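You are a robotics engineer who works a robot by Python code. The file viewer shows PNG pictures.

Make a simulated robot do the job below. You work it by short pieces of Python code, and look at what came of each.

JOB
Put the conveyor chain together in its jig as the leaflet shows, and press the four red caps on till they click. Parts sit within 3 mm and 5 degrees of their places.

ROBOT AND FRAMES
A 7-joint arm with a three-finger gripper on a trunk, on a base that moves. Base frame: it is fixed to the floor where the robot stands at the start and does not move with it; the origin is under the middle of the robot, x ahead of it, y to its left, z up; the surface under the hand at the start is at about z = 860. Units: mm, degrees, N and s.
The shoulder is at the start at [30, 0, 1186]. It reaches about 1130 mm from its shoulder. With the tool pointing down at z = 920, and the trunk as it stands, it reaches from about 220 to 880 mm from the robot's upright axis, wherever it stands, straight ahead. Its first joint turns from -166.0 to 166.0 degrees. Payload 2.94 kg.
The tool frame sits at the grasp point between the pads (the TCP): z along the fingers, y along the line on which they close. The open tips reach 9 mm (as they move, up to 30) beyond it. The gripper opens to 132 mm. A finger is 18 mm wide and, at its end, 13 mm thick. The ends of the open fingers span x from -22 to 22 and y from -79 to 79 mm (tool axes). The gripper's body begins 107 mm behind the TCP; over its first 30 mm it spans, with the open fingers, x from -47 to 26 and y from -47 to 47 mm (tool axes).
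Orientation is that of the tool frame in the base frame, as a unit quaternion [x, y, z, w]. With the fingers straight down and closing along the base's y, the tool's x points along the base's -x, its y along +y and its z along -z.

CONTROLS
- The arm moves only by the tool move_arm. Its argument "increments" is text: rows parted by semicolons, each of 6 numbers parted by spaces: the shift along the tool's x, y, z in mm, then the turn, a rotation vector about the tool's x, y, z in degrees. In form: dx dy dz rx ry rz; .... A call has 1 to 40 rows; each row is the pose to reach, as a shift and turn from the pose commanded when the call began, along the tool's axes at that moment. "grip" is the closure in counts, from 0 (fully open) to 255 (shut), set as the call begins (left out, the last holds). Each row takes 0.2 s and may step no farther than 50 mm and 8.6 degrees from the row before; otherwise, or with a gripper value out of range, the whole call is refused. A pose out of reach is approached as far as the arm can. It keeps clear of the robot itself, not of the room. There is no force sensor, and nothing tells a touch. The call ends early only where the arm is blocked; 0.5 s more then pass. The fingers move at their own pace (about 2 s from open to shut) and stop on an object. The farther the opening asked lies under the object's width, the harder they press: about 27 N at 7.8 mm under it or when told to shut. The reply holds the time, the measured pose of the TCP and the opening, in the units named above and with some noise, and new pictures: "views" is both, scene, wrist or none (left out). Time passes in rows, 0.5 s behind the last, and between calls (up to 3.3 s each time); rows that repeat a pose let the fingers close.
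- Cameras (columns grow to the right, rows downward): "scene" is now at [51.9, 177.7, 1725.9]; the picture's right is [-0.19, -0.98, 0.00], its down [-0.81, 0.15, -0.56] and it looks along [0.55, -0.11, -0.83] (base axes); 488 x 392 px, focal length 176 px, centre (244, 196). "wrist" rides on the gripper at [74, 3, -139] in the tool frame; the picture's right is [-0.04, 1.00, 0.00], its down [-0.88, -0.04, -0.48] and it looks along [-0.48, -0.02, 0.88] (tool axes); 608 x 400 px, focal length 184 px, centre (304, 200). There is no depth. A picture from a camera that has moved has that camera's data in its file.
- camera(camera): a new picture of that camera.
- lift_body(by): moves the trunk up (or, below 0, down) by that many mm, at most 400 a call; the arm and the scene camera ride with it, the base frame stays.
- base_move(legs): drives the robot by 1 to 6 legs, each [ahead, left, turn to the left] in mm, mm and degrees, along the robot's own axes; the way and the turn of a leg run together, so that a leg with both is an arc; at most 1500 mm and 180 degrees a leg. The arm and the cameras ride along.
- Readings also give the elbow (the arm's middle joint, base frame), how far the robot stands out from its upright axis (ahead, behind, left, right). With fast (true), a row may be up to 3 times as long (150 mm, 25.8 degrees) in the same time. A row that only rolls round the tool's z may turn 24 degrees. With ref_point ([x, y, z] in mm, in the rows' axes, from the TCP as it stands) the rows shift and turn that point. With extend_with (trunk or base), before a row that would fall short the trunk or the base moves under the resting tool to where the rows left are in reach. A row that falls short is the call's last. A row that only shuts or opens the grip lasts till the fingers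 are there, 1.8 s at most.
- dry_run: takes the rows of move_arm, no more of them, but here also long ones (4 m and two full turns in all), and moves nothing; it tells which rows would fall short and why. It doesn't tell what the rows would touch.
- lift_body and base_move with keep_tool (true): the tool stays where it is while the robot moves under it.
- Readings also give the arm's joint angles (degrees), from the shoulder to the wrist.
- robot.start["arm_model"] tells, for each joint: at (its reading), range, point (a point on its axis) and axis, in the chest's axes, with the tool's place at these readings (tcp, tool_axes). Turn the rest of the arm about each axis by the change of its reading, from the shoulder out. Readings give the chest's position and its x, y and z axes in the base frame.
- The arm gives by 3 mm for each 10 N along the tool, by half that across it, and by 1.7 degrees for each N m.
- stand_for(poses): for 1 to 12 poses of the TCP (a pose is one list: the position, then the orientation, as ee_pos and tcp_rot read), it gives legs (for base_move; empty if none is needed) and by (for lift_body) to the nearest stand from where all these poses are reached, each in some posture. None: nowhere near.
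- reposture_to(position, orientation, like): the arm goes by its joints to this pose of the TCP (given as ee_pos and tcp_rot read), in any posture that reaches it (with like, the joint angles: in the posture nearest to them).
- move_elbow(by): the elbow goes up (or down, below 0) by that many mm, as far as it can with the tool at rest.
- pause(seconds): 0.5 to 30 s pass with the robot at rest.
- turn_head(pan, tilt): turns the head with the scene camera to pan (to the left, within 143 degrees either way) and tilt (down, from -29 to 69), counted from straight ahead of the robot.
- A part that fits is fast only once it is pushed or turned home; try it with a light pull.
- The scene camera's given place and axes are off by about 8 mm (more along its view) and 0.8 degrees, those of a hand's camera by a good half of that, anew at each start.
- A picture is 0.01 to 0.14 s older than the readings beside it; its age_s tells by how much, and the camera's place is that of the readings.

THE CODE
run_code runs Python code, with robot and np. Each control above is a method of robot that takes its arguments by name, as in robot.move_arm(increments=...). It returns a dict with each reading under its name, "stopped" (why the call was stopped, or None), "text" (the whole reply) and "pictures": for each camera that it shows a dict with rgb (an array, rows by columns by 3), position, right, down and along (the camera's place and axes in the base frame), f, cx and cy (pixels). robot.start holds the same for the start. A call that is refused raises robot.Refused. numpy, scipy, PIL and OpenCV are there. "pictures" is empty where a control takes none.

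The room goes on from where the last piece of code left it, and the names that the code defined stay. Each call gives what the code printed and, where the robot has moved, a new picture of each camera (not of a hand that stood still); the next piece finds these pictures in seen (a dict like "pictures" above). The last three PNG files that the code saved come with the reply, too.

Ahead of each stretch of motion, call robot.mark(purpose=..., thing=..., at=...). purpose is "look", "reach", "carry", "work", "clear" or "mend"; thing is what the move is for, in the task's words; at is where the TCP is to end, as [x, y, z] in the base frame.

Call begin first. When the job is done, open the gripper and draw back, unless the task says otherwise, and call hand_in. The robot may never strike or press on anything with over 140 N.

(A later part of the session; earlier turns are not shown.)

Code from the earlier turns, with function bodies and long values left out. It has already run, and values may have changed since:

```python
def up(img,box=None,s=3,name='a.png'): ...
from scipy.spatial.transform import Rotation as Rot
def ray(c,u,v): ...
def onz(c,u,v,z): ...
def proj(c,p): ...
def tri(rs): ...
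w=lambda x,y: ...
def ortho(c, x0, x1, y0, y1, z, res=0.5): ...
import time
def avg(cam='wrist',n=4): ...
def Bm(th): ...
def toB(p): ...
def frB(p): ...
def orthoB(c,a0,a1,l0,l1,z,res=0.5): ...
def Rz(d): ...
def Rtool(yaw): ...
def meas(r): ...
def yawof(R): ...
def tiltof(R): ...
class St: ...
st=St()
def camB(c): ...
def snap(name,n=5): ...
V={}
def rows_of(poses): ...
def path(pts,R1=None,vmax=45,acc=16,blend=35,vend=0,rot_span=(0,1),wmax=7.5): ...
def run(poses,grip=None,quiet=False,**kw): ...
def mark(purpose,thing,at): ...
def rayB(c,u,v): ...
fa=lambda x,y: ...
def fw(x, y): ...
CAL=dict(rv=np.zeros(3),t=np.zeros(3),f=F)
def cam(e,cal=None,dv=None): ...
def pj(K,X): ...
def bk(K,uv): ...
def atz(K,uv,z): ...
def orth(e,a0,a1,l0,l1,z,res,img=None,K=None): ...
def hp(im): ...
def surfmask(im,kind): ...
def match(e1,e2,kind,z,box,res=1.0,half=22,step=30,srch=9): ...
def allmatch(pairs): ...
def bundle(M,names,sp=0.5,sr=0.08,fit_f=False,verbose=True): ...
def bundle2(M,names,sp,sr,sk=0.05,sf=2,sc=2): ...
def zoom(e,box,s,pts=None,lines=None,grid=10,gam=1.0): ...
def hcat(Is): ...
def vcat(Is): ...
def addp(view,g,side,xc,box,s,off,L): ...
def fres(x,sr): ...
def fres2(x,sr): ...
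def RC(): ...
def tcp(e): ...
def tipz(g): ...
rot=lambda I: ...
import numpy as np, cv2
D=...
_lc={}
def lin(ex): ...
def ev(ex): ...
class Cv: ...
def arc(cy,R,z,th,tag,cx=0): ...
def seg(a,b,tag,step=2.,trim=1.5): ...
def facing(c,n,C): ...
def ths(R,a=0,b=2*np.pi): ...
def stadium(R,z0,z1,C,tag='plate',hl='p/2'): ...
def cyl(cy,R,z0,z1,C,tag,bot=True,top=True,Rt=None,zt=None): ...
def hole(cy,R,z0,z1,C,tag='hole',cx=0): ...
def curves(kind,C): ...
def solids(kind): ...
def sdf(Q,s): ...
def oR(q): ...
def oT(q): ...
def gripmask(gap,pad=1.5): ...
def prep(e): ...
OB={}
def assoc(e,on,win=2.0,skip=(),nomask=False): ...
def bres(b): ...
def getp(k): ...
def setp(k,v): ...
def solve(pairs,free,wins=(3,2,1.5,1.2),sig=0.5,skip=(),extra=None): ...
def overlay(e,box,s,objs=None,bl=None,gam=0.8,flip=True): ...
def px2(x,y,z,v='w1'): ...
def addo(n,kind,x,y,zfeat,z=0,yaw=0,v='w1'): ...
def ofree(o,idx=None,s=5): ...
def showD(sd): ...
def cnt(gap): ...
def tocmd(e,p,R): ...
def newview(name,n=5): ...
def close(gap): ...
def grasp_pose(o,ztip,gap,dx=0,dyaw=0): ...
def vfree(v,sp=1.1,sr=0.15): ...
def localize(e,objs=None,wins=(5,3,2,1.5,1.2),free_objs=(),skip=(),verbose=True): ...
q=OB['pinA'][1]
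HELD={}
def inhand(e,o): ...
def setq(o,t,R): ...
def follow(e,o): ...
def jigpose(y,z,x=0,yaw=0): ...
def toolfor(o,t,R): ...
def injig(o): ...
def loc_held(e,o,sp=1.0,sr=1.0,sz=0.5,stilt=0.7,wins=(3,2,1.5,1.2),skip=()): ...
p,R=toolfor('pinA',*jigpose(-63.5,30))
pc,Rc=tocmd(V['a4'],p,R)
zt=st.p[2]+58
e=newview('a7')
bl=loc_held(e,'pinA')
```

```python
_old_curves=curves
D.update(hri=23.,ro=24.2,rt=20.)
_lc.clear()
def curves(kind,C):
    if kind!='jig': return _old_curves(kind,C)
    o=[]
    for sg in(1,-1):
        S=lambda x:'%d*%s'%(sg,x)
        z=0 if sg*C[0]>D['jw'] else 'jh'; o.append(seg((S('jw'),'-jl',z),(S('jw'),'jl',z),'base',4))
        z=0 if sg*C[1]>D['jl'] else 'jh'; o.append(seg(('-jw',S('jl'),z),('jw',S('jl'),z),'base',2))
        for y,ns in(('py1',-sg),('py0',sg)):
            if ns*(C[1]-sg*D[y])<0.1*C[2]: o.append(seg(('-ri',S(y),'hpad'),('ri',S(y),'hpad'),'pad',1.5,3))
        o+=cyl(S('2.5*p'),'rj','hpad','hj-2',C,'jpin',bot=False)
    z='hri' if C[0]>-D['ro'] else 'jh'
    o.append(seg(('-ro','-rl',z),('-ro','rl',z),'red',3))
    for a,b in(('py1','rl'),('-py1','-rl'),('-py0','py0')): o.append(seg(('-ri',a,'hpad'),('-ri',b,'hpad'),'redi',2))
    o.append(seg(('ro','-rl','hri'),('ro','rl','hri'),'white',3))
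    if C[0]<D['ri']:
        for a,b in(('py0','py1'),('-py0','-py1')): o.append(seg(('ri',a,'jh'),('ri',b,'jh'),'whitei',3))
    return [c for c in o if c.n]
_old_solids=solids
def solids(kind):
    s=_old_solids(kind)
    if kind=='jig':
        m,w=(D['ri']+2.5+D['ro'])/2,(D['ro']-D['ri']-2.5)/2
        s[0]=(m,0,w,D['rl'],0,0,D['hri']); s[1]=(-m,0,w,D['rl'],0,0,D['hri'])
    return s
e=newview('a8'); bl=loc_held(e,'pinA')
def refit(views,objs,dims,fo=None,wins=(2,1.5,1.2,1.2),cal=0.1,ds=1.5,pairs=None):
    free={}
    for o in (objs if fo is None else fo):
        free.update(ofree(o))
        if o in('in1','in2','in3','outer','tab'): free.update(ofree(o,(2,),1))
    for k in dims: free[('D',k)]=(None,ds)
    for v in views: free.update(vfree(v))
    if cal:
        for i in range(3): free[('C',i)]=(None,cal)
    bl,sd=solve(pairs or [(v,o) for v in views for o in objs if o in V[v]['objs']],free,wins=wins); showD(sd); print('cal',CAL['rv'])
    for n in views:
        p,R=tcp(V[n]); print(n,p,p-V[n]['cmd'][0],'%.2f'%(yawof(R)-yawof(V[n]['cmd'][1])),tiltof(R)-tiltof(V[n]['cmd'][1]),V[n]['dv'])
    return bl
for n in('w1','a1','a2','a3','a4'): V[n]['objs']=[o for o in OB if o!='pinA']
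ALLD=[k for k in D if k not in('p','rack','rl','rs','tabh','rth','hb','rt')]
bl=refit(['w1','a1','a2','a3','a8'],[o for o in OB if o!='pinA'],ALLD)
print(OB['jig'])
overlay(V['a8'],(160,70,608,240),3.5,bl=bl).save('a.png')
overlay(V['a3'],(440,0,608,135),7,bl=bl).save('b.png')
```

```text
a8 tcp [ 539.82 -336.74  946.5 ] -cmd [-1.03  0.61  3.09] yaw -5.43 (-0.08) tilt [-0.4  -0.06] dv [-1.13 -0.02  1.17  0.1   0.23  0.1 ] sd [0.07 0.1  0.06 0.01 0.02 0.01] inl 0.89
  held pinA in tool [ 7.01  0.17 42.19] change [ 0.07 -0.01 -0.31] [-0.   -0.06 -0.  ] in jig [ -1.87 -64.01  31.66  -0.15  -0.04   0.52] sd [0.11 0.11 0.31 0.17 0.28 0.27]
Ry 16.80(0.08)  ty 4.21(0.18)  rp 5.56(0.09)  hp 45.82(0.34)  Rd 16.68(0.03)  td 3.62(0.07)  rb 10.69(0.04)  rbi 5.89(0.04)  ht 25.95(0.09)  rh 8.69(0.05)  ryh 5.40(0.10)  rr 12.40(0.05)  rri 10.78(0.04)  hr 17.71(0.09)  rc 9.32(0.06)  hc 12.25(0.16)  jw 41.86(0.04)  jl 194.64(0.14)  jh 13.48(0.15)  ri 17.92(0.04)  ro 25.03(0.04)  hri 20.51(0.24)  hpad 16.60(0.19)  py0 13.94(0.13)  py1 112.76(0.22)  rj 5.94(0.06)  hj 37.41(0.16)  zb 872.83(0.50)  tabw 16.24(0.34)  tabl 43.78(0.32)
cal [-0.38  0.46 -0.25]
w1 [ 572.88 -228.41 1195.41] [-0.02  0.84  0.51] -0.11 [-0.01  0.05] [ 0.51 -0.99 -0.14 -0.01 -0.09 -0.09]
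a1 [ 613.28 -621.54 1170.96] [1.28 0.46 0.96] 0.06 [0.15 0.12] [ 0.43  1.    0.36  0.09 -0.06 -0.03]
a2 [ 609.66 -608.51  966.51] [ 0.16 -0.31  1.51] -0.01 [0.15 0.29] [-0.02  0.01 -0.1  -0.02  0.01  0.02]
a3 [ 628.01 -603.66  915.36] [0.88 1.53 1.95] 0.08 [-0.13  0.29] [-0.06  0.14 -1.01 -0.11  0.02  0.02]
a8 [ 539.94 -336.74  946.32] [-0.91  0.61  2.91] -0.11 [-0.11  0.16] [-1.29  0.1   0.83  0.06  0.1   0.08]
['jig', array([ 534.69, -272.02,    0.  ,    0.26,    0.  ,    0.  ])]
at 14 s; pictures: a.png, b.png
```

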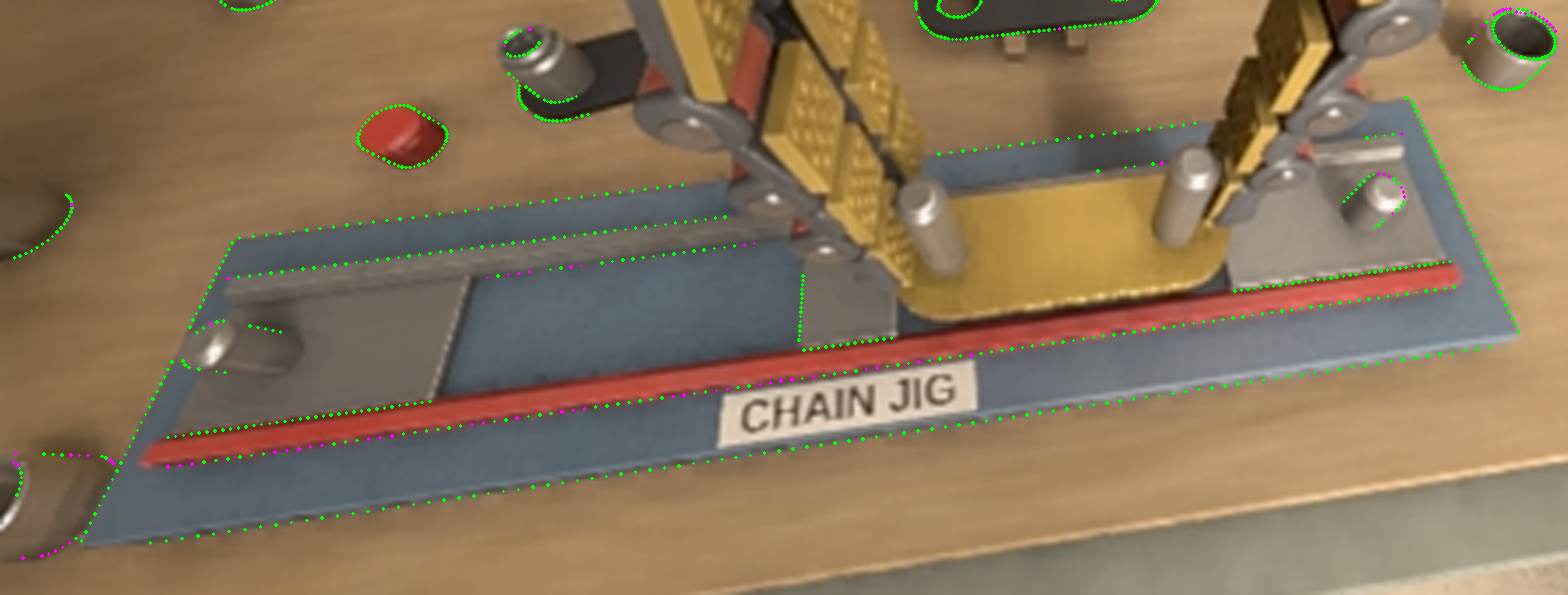

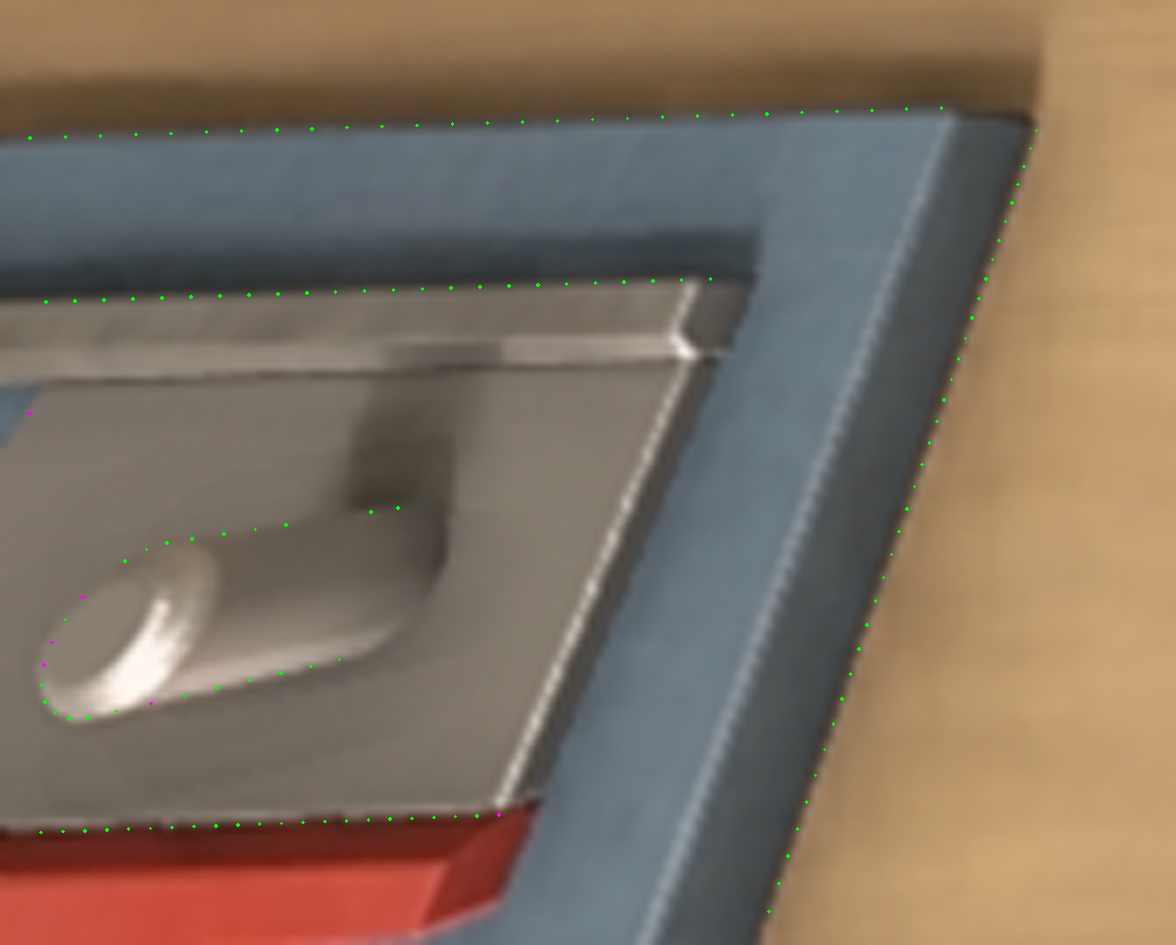

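```python
D.update(jh=13.5,hpad=17.3,py0=14.,py1=113.)
for n in ('a4','a8'): V[n]['objs']=list(OB)
OB['pinA'][1]=np.array([620.9,-604,0,6.09,0,0.]); localize(V['a4'],free_objs=['pinA']); HELD['pinA']=inhand(V['a4'],'pinA'); print(HELD['pinA'][0])
def loc_held(e,o,sp=1.0,sr=1.0,sz=0.02,stilt=0.02,wins=(3,2,1.5,1.2),skip=(),keep=True):
    follow(e,o); bl=localize(e,[k for k in e['objs'] if k!=o],skip=skip); follow(e,o)
    free={('O',o,i):(None,s) for i,s in enumerate((sp,sp,sz,sr,stilt,stilt))}
    b2,sd=solve([(e['name'],o)],free,wins=wins,skip=skip)
    th,Rh=inhand(e,o); print('  held',o,'in tool',th,'change',th-HELD[o][0],np.degrees(Rot.from_matrix(HELD[o][1].T@Rh).as_rotvec()),'in jig',injig(o),'inl %.2f'%np.mean(abs(b2[0]['r'])<.5))
    if keep: HELD[o]=(th,Rh)
    return bl+b2
bl=loc_held(V['a8'],'pinA')
def aim(e,o,y,z,x=0,yaw=0,tilt=False):
    """commanded pose that puts the held part at this place in the jig"""
    t,R=jigpose(y,z,x,yaw); th,Rh=HELD[o]; pa,Ra=tcp(e)
    if tilt: Rt=R@Rh.T
    else:
        Rp=Ra@Rh; dy=np.degrees(np.arctan2(R[1,0]-R[0,1],R[0,0]+R[1,1])-np.arctan2(Rp[1,0]-Rp[0,1],Rp[0,0]+Rp[1,1])); Rt=Rz(dy)@Ra
    return tocmd(e,t-Rt@th,Rt)
pc,Rc=aim(V['a8'],'pinA',-63.5,19.5); print(pc-st.p)
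run(path([pc+[0,0,7],pc],Rc,vmax=6,acc=3,blend=4))
e=newview('a9'); bl=loc_held(e,'pinA')
overlay(e,(200,110,420,240),6,bl=bl).save('a.png')
```

```text
a4 tcp [ 627.38 -604.21  915.97] -cmd [0.26 0.97 2.56] yaw 0.60 (0.13) tilt [0.08 0.01] dv [ 0.99  1.06 -0.13  0.01 -0.11  0.02] sd [0.09 0.06 0.07 0.02 0.02 0.01] inl 0.88
[ 6.49  0.18 43.13]
a8 tcp [ 539.98 -336.7   946.34] -cmd [-0.87  0.65  2.93] yaw -5.46 (-0.11) tilt [-0.28 -0.11] dv [-1.23  0.16  0.87  0.05  0.12  0.07] sd [0.06 0.09 0.05 0.01 0.02 0.01] inl 0.92
  held pinA in tool [ 6.73  0.12 43.13] change [ 0.23 -0.06  0.  ] [-0.   0.   0.1] in jig [ -1.9  -63.99  30.41  -0.12  -0.11   0.37] inl 0.89
[  1.9    0.51 -10.91]
t 15.5 rows 4 meas [ 541.49 -337.51  934.9 ] err [-1.25 -0.68  2.41] yaw -5.33 tilt [-0.39 -0.15] gap 74.8 stopped None
a9 tcp [ 541.48 -336.12  934.72] -cmd [-1.27  0.72  2.22] yaw -5.44 (-0.21) tilt [-0.29 -0.13] dv [-0.81 -0.73 -0.05  0.09 -0.02  0.03] sd [0.06 0.09 0.05 0.01 0.02 0.01] inl 0.92
  held pinA in tool [ 6.65  0.07 43.13] change [-0.08 -0.05 -0.  ] [ 0.   0.  -0.1] in jig [ -0.32 -63.49  18.79  -0.2   -0.14   0.37] inl 0.93
at 16 s; pictures: scene, wrist, a.png
```

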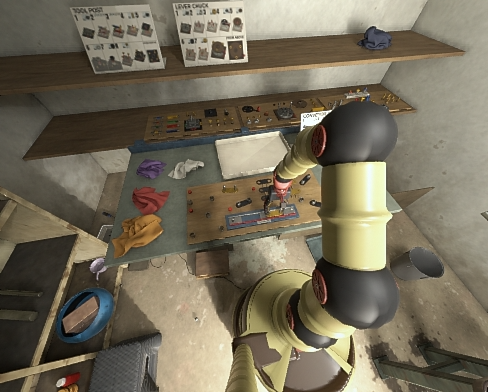

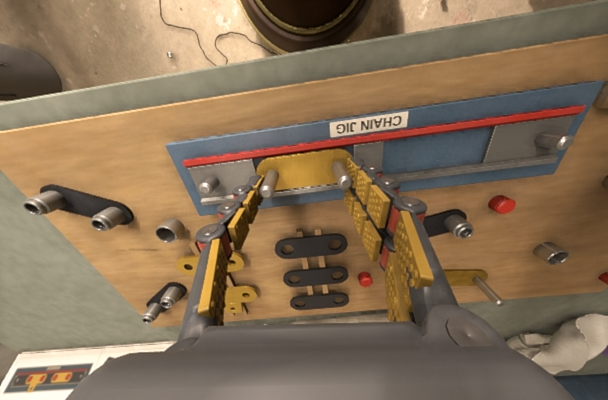

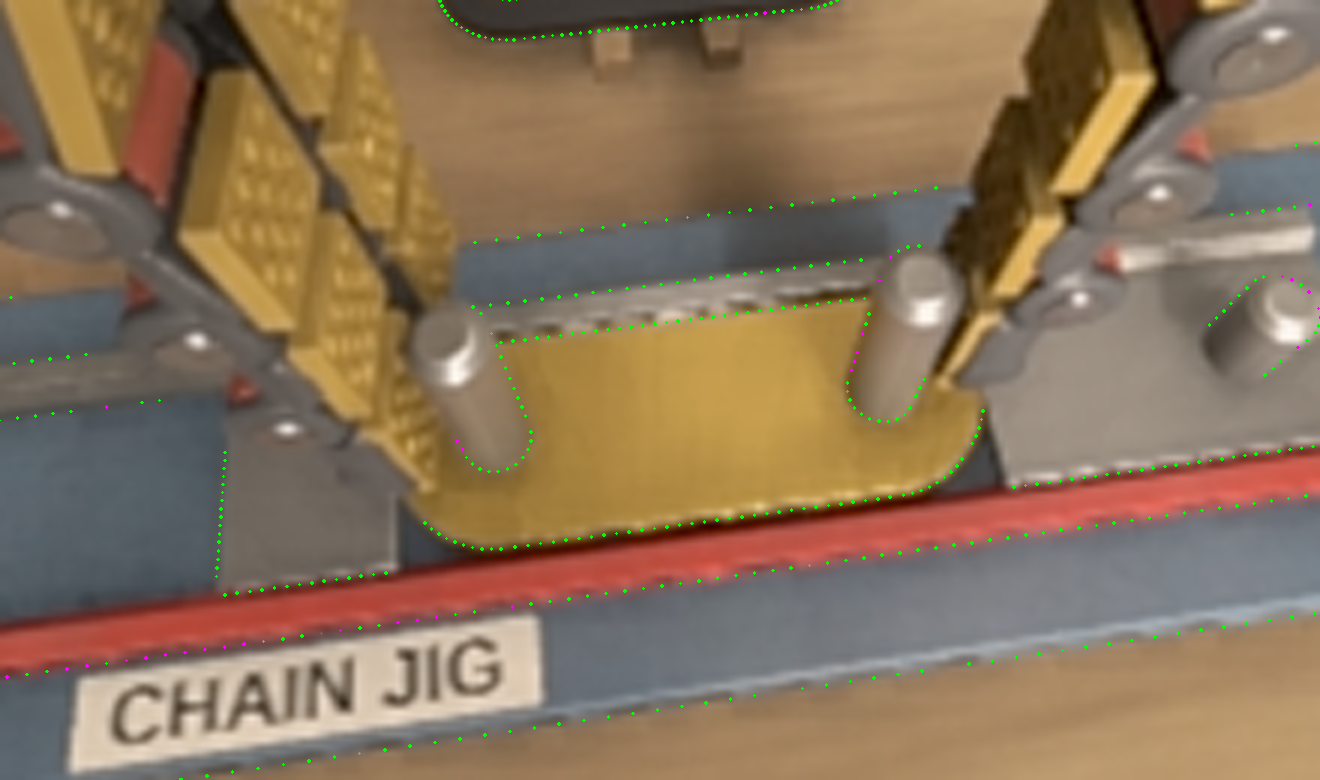

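```python
pc,Rc=aim(V['a9'],'pinA',-63.5,13.2); print(pc-st.p)
run(path([pc],Rc,vmax=4,acc=3))
e=newview('a10'); bl=loc_held(e,'pinA')
overlay(e,(200,110,420,240),6,bl=bl).save('a.png')
```

```text
[ 0.32  0.02 -5.59]
t 16.3 rows 3 meas [ 542.58 -338.88  928.7 ] err [-0.48 -2.06  1.8 ] yaw -5.44 tilt [-0.41 -0.26] gap 74.8 stopped None
a10 tcp [ 542.52 -336.48  930.46] -cmd [-0.55  0.33  3.56] yaw -5.42 (-0.39) tilt [-0.4  -0.11] dv [ 0.67 -0.74  0.24  0.01  0.16 -0.05] sd [0.06 0.09 0.05 0.01 0.02 0.01] inl 0.93
  held pinA in tool [ 6.69  0.12 43.13] change [0.04 0.04 0.  ] [-0.    0.    0.12] in jig [  0.6  -63.8   14.55  -0.06  -0.11   0.49] inl 0.84
at 16 s; pictures: scene, wrist, a.png
```

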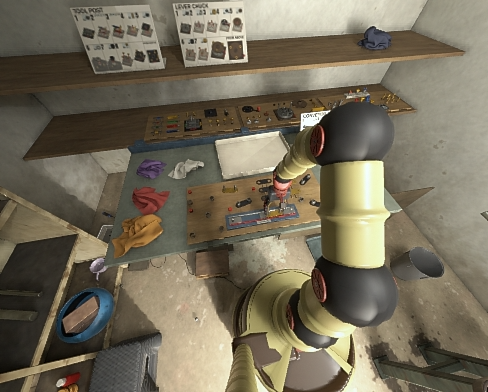

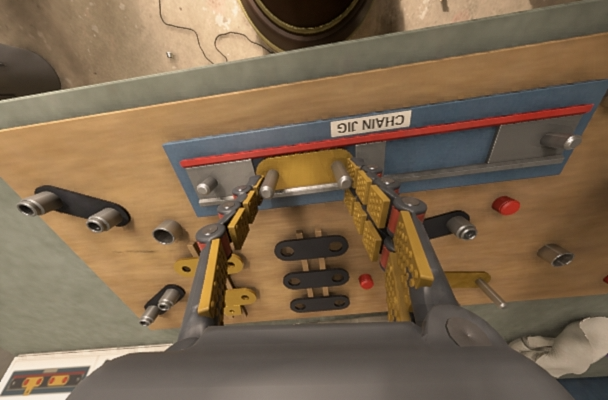

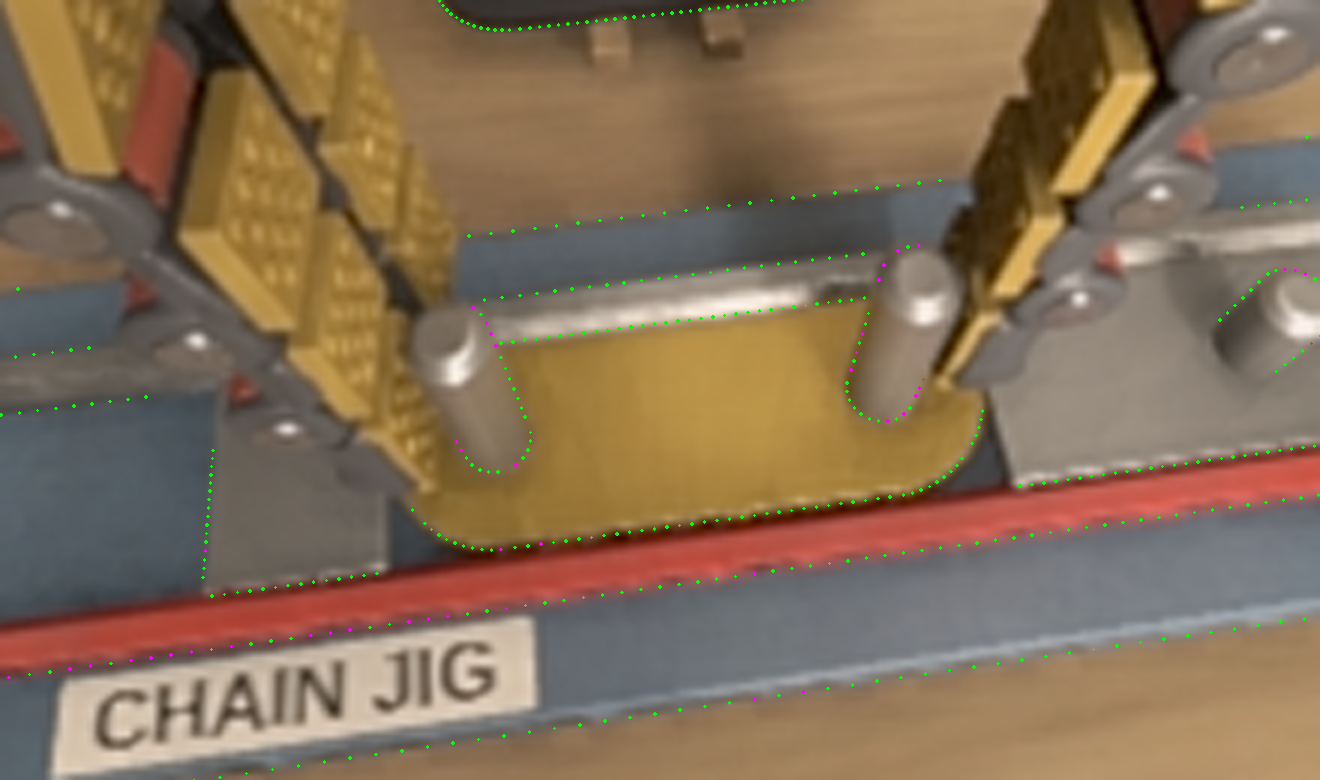

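```python
OFF=np.array([0,0.7,2.3])   # actual minus commanded, typical
def release(o,gap):
    mark('clear',o,st.p+OFF); return run([(st.p,st.R)],grip=cnt(gap))
def travel(p,R,zt,grip=None,rot_span=(0.15,0.85),acc=14):
    pts=[]
    if zt>st.p[2]+1: pts.append([st.p[0],st.p[1],zt])
    if zt>p[2]+1: pts.append([p[0],p[1],zt])
    return run(path(pts+[p],R,acc=acc,rot_span=rot_span),grip=grip)
release('right pin link',90)
OB['pinA'][1][2]=D['jh']; OB['pinA'][1][4:]=0
e=newview('a11'); localize(e,free_objs=['pinA']); print(injig('pinA'))
p,R=grasp_pose('pinB',15,74.8,6.5,-5.4)
mark('reach','left pin link',p)
travel(p+[0,0,40]-OFF,R,D['zb']+105)
e=newview('b1'); bl=localize(e,free_objs=['pinB','pinA']); print(OB['pinB'],injig('pinA'))
overlay(e,(100,0,608,260),3,bl=bl).save('a.png')
```

```text
t 17.2 rows 1 meas [ 541.67 -337.04  928.8 ] err [-1.4  -0.23  1.9 ] yaw -4.87 tilt [-0.25 -0.06] gap 90.5 stopped None
a11 tcp [ 542.43 -335.77  928.87] -cmd [-0.63  1.05  1.97] yaw -4.90 (0.13) tilt [-0.32 -0.08] dv [ 0.25 -0.85 -0.05  0.01  0.05 -0.07] sd [0.06 0.09 0.05 0.01 0.02 0.01] inl 0.91
[  0.74 -63.67  13.5    0.08   0.     0.  ]
t 19.7 rows 11 meas [ 750.84 -128.81  955.7 ] err [-1.18  0.83  2.63] yaw -12.59 tilt [-0.25 -0.04] gap 90.5 stopped None
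b1 tcp [ 751.31 -126.66  955.52] -cmd [-0.71  2.98  2.45] yaw -12.70 (0.06) tilt [-0.07 -0.14] dv [-0.32  1.08  1.08  0.07 -0.22 -0.08] sd [0.14 0.08 0.05 0.01 0.03 0.01] inl 0.80
['pin', array([ 746.1 , -126.86,    0.  ,   -7.27,    0.  ,    0.  ])] [  0.74 -63.67  13.5    0.08   0.     0.  ]
at 20 s; pictures: scene, wrist, a.png
```

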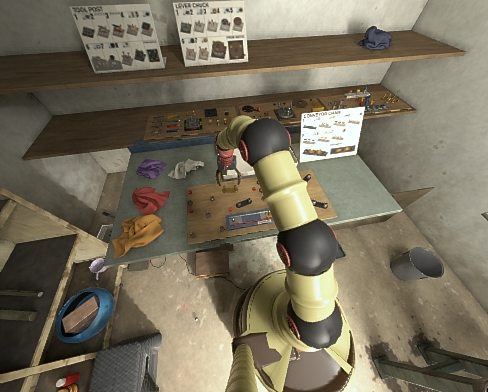

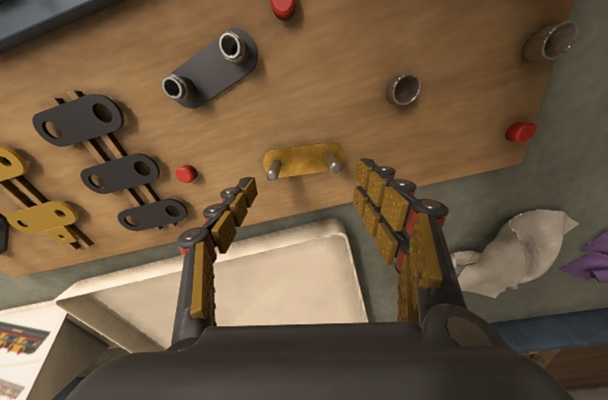

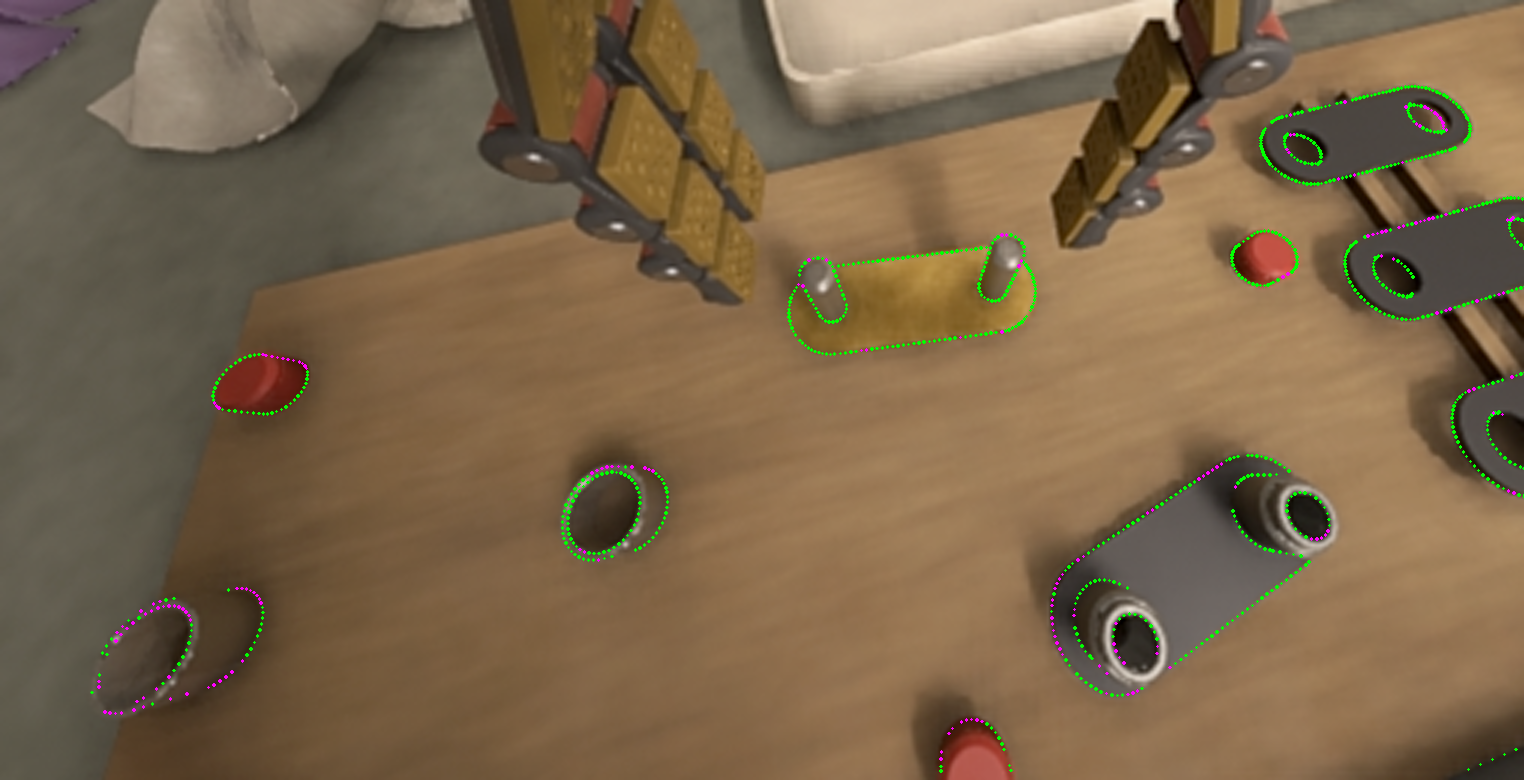

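```python
rest=[o for o in OB if o not in('pinA',)]
for n in('w1','a1','a2','a3'): V[n]['objs']=list(rest)
bl=refit(['w1','a1','a2','a3','a8','b1'],rest,['rr','rri','hr','rc','hc','ht','rbi','rb','rp','hp','Ry','Rd','td','ty'])
p,R=grasp_pose('pinB',15,74.8,6.5,-5.4); pc,Rc=tocmd(V['b1'],p,R)
run(path([pc+[0,0,25],pc],Rz(yawof(Rc)-yawof(st.R))@st.R,vmax=25,acc=10))
e=newview('b2'); localize(e,free_objs=['pinB'])
p,R=tcp(e); q=OB['pinB'][1]; pins=[R.T@(oT(q)+oR(q)@[0,s*31.75,0]-p) for s in(1,-1)]; print(pins)
if 7.5<pins[0][0]<13 and pins[1][0]<5.8:
    close(68); e=newview('b3'); bl=localize(e,free_objs=['pinB']); HELD['pinB']=inhand(e,'pinB'); print(HELD['pinB'][0])
    overlay(e,(200,110,420,270),5,bl=bl).save('a.png')
```

```text
Ry 16.93(0.05)  ty 3.92(0.11)  rp 5.69(0.06)  hp 44.85(0.31)  Rd 16.75(0.02)  td 3.57(0.05)  rb 10.67(0.04)  rbi 6.07(0.03)  ht 26.17(0.07)  rr 12.50(0.04)  rri 10.80(0.03)  hr 17.65(0.08)  rc 9.43(0.05)  hc 12.12(0.12)
cal [-0.39  0.44 -0.23]
w1 [ 572.8  -228.36 1195.38] [-0.09  0.89  0.48] -0.11 [0.01 0.01] [ 0.38 -0.86 -0.2  -0.04 -0.12 -0.09]
a1 [ 613.36 -621.63 1171.66] [1.36 0.37 1.66] 0.06 [0.1  0.07] [ 0.62  1.04  1.12  0.04 -0.01 -0.04]
a2 [ 609.61 -608.9   966.82] [ 0.11 -0.7   1.82] -0.00 [0.09 0.29] [ 0.06 -0.39  0.28 -0.03  0.06  0.03]
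a3 [ 627.95 -604.07  915.55] [0.83 1.12 2.15] 0.09 [-0.15  0.3 ] [-0.06 -0.29 -0.79 -0.11  0.05  0.04]
a8 [ 540.   -336.75  946.38] [-0.84  0.6   2.98] -0.14 [-0.13  0.13] [-1.19  0.22  0.91  0.02  0.12  0.05]
b1 [ 751.51 -127.03  955.19] [-0.51  2.61  2.13] 0.09 [-0.17 -0.16] [ 0.11  0.7   0.86  0.06 -0.12 -0.05]
t 21.0 rows 4 meas [ 752.68 -131.31  914.2 ] err [-0.27  0.14  0.96] yaw -12.59 tilt [-0.22  0.07] gap 90.5 stopped None
b2 tcp [ 752.27 -129.36  914.88] -cmd [-0.67  2.08  1.63] yaw -12.64 (0.15) tilt [-0.12 -0.11] dv [ 0.1   0.27 -0.81  0.03 -0.01 -0.07] sd [0.11 0.07 0.04 0.01 0.03 0.01] inl 0.80
[array([ 9.37, 32.45, 41.99]), array([  3.3 , -30.76,  42.13])]
t 22.3 rows 1 meas [ 752.7  -131.53  914.5 ] err [-0.24 -0.09  1.26] yaw -13.05 tilt [-0.14 -0.08] gap 75.0 stopped None
b3 tcp [ 752.17 -129.64  915.18] -cmd [-0.77  1.8   1.93] yaw -13.14 (-0.35) tilt [-0.16 -0.06] dv [-0.45  1.39 -0.74 -0.05 -0.07 -0.  ] sd [0.11 0.07 0.04 0.01 0.03 0.01] inl 0.79
[ 6.19  0.05 42.37]
at 22 s; pictures: scene, wrist, a.png
```

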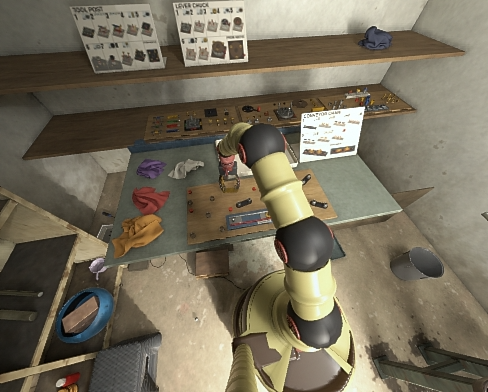

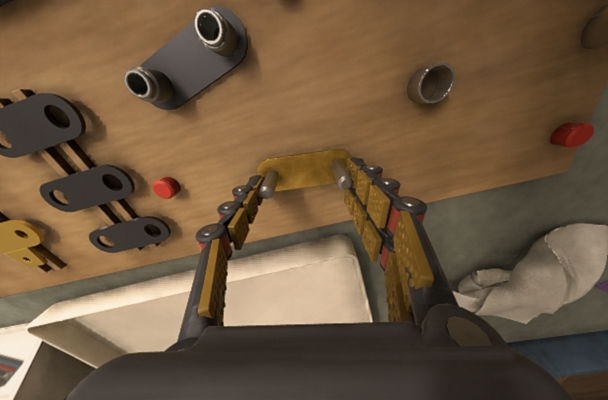

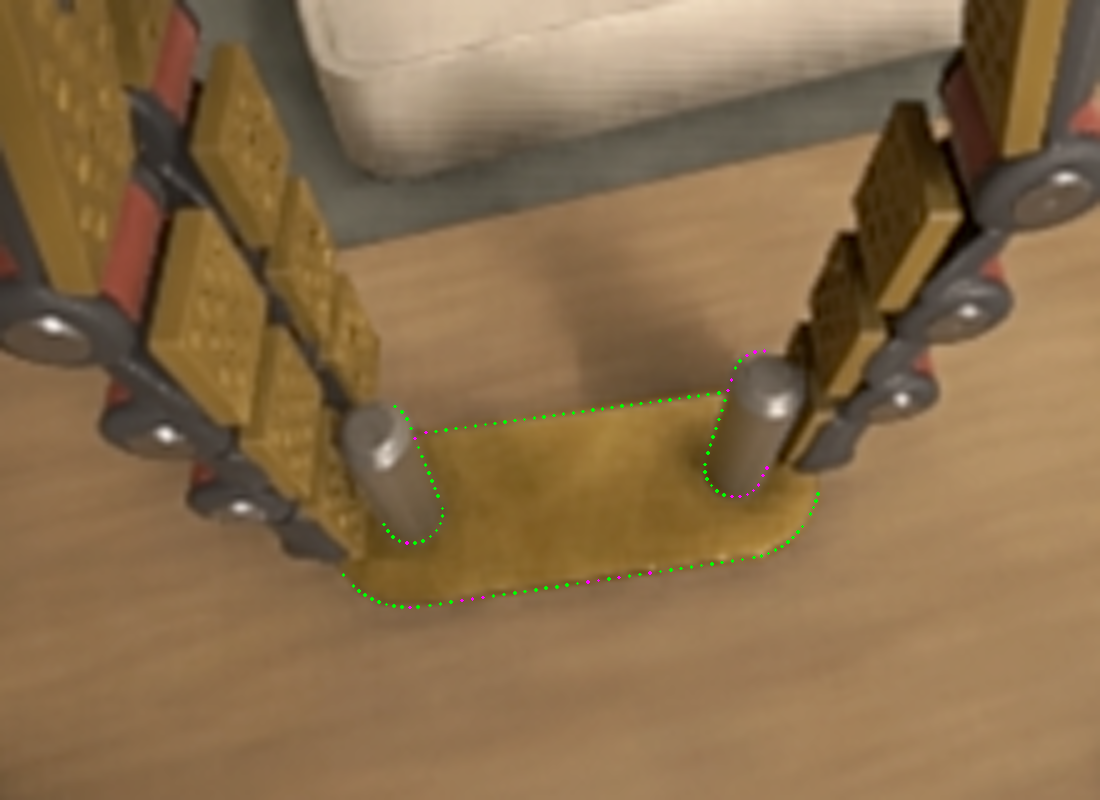

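```python
def level(R): return Rtool(yawof(R))
OFFJ=np.array([-0.9,0.9,2.6])
def carry(o,name,y,z,zfin,zclear,yaw=0,off=None):
    t,R=jigpose(y,z,0,yaw); th,Rh=HELD[o]; Rt=level(R@Rh.T); p=t-Rt@th
    mark('carry',name,p-[0,0,z-zfin])
    return travel(p-(OFFJ if off is None else off),Rt,p[2]+zclear-z,acc=12)
carry('pinB','left pin link',63.5,26,13.5,48)
e=newview('b4'); bl=loc_held(e,'pinB')
overlay(e,(150,90,470,250),4.5,bl=bl).save('a.png')
```

```text
t 24.8 rows 10 meas [ 539.51 -212.6   940.8 ] err [-2.05 -2.17  2.21] yaw -6.14 tilt [-0.2   0.16] gap 75.0 stopped None
b4 tcp [ 540.87 -210.35  939.53] -cmd [-0.69  0.08  0.93] yaw -6.19 (-0.09) tilt [-0.25  0.06] dv [ 0.3   0.59  0.26 -0.08  0.03 -0.01] sd [0.06 0.07 0.06 0.01 0.02 0.01] inl 0.88
  held pinB in tool [ 6.27  0.14 42.37] change [0.08 0.09 0.  ] [ 0.    0.   -0.18] in jig [-0.04 62.83 24.36 -0.28  0.14  0.1 ] inl 0.95
at 25 s; pictures: scene, wrist, a.png
```

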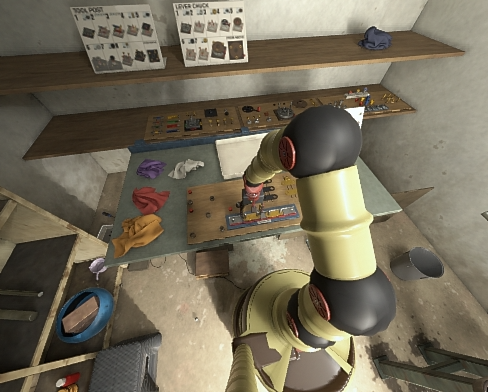

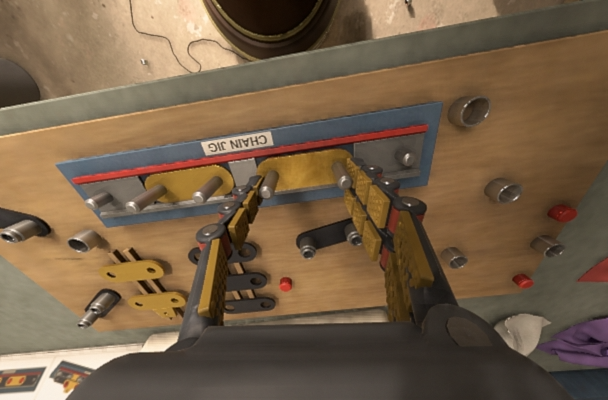

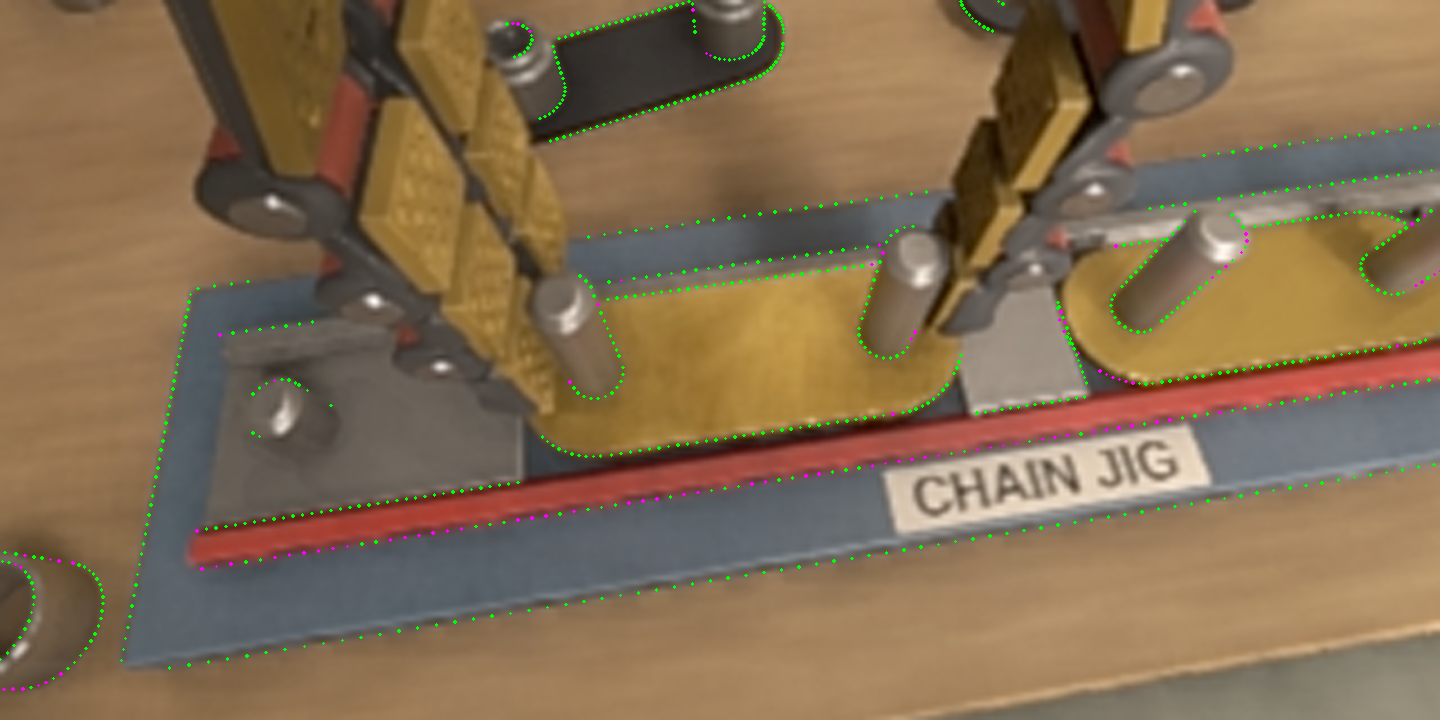

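```python
pc,Rc=aim(V['b4'],'pinB',63.3,12.6,x=0.1,yaw=-0.1); print(pc-st.p)
run(path([pc+[0,0,6],pc],Rc,vmax=5,acc=3,blend=3))
e=newview('b5'); bl=loc_held(e,'pinB')
overlay(e,(150,90,470,250),4.5,bl=bl).save('a.png')
```

```text
[  0.14   0.49 -11.76]
t 25.9 rows 5 meas [ 540.57 -210.33  929.6 ] err [-1.13 -0.39  2.77] yaw -6.14 tilt [-0.28 -0.17] gap 75.0 stopped None
b5 tcp [ 540.57 -209.23  929.19] -cmd [-1.14  0.71  2.36] yaw -6.24 (-0.32) tilt [-0.27 -0.03] dv [-0.55  1.29  0.32  0.02  0.02 -0.02] sd [0.06 0.07 0.06 0.01 0.02 0.01] inl 0.86
  held pinB in tool [ 5.93  0.1  42.36] change [-0.34 -0.03 -0.  ] [-0.    0.    0.09] in jig [-0.02 63.81 14.03 -0.23  0.04  0.12] inl 0.88
at 26 s; pictures: scene, wrist, a.png
```

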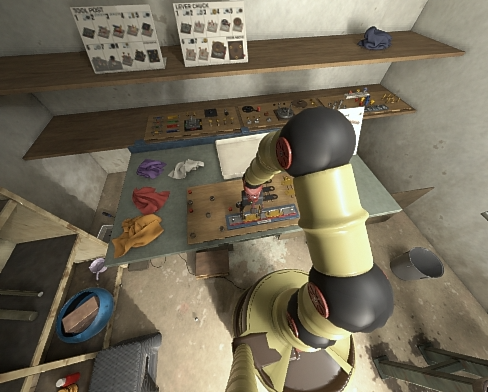

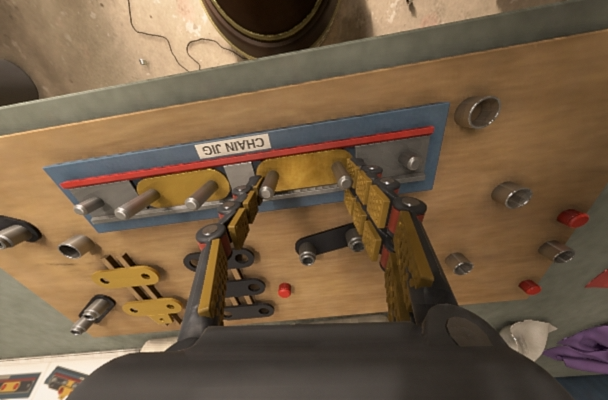

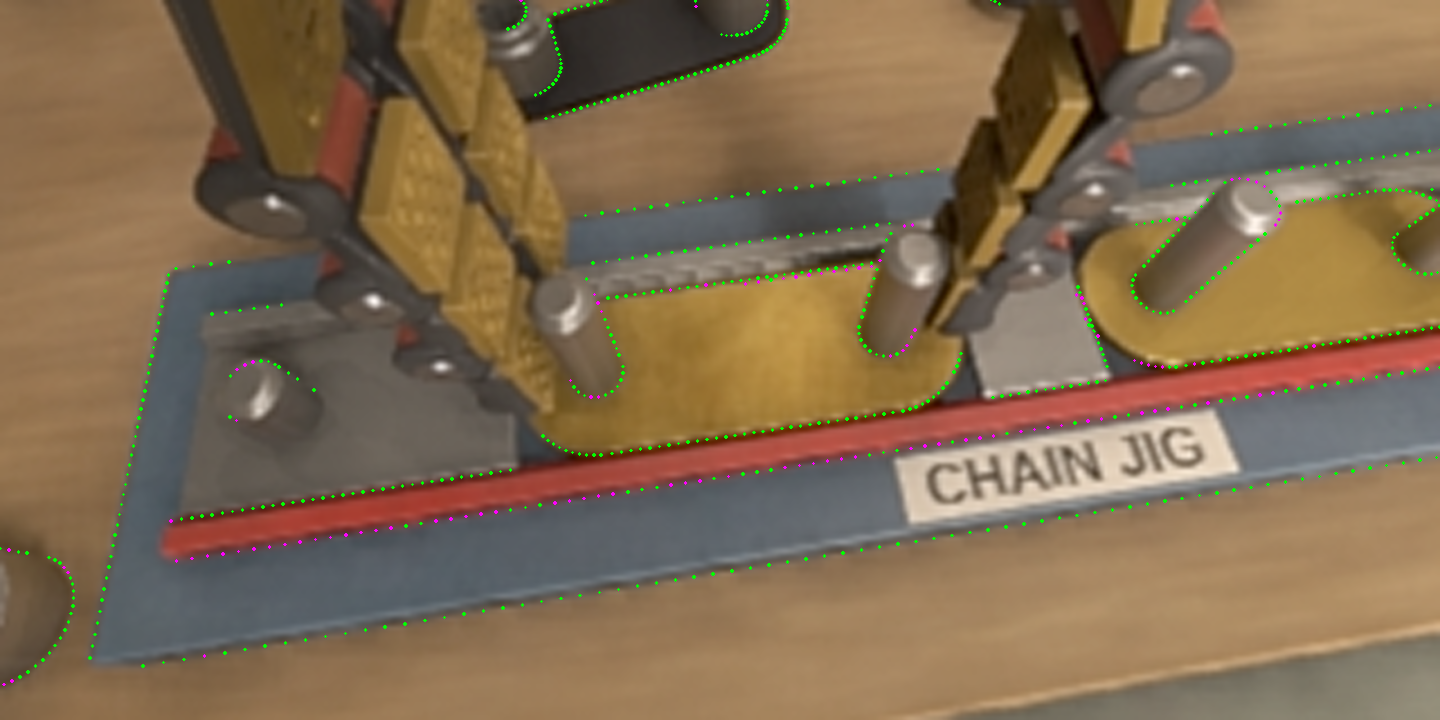

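```python
D.update(jh=13.9,hpad=17.6)
release('left pin link',100)
OB['pinB'][1][2]=D['jh']; OB['pinB'][1][4:]=0; OB['pinA'][1][2]=D['jh']
e=newview('b6'); localize(e,free_objs=['pinB','pinA']); print(injig('pinA'),injig('pinB'))
p,R=grasp_pose('bushC',7,84)
mark('reach','first bush link',p)
travel(p+[0,0,28]-OFF,R,D['zb']+98)
e=newview('c1'); bl=localize(e,free_objs=['bushC','pinB','pinA']); print(OB['bushC'],injig('pinA'),injig('pinB'))
overlay(e,(100,0,608,260),3,bl=bl).save('a.png')
zoom(V['b6'],(90,150,270,235),8).rotate(180).save('b.png')
```

```text
t 26.9 rows 1 meas [ 539.75 -211.09  927.7 ] err [-1.95 -1.15  0.87] yaw -6.02 tilt [-0.3  -0.28] gap 100.0 stopped None
b6 tcp [ 540.33 -209.09  928.01] -cmd [-1.37  0.85  1.18] yaw -6.20 (-0.28) tilt [-0.35 -0.18] dv [-0.14  0.38  0.01 -0.02  0.12 -0.01] sd [0.06 0.08 0.06 0.01 0.02 0.01] inl 0.87
[  0.81 -64.1   13.9    0.09   0.     0.  ] [-0.09 63.89 13.9  -0.32  0.    0.  ]
t 28.7 rows 7 meas [ 640.43 -191.4   934.9 ] err [ 0.46 -0.52  3.4 ] yaw 12.49 tilt [-0.23  0.02] gap 100.0 stopped None
c1 tcp [ 639.87 -189.76  933.96] -cmd [-0.09  1.12  2.45] yaw 12.34 (-0.23) tilt [-0.19  0.09] dv [-0.69 -0.18 -0.22 -0.05 -0.02 -0.03] sd [0.08 0.08 0.04 0.01 0.02 0.01] inl 0.85
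['bush', array([ 640.01, -190.27,    0.  ,   12.64,    0.  ,    0.  ])] [  0.03 -64.97  13.9    0.02   0.     0.  ] [-0.44 63.99 13.9  -0.04  0.    0.  ]
at 29 s; pictures: scene, wrist, a.png, b.png
```

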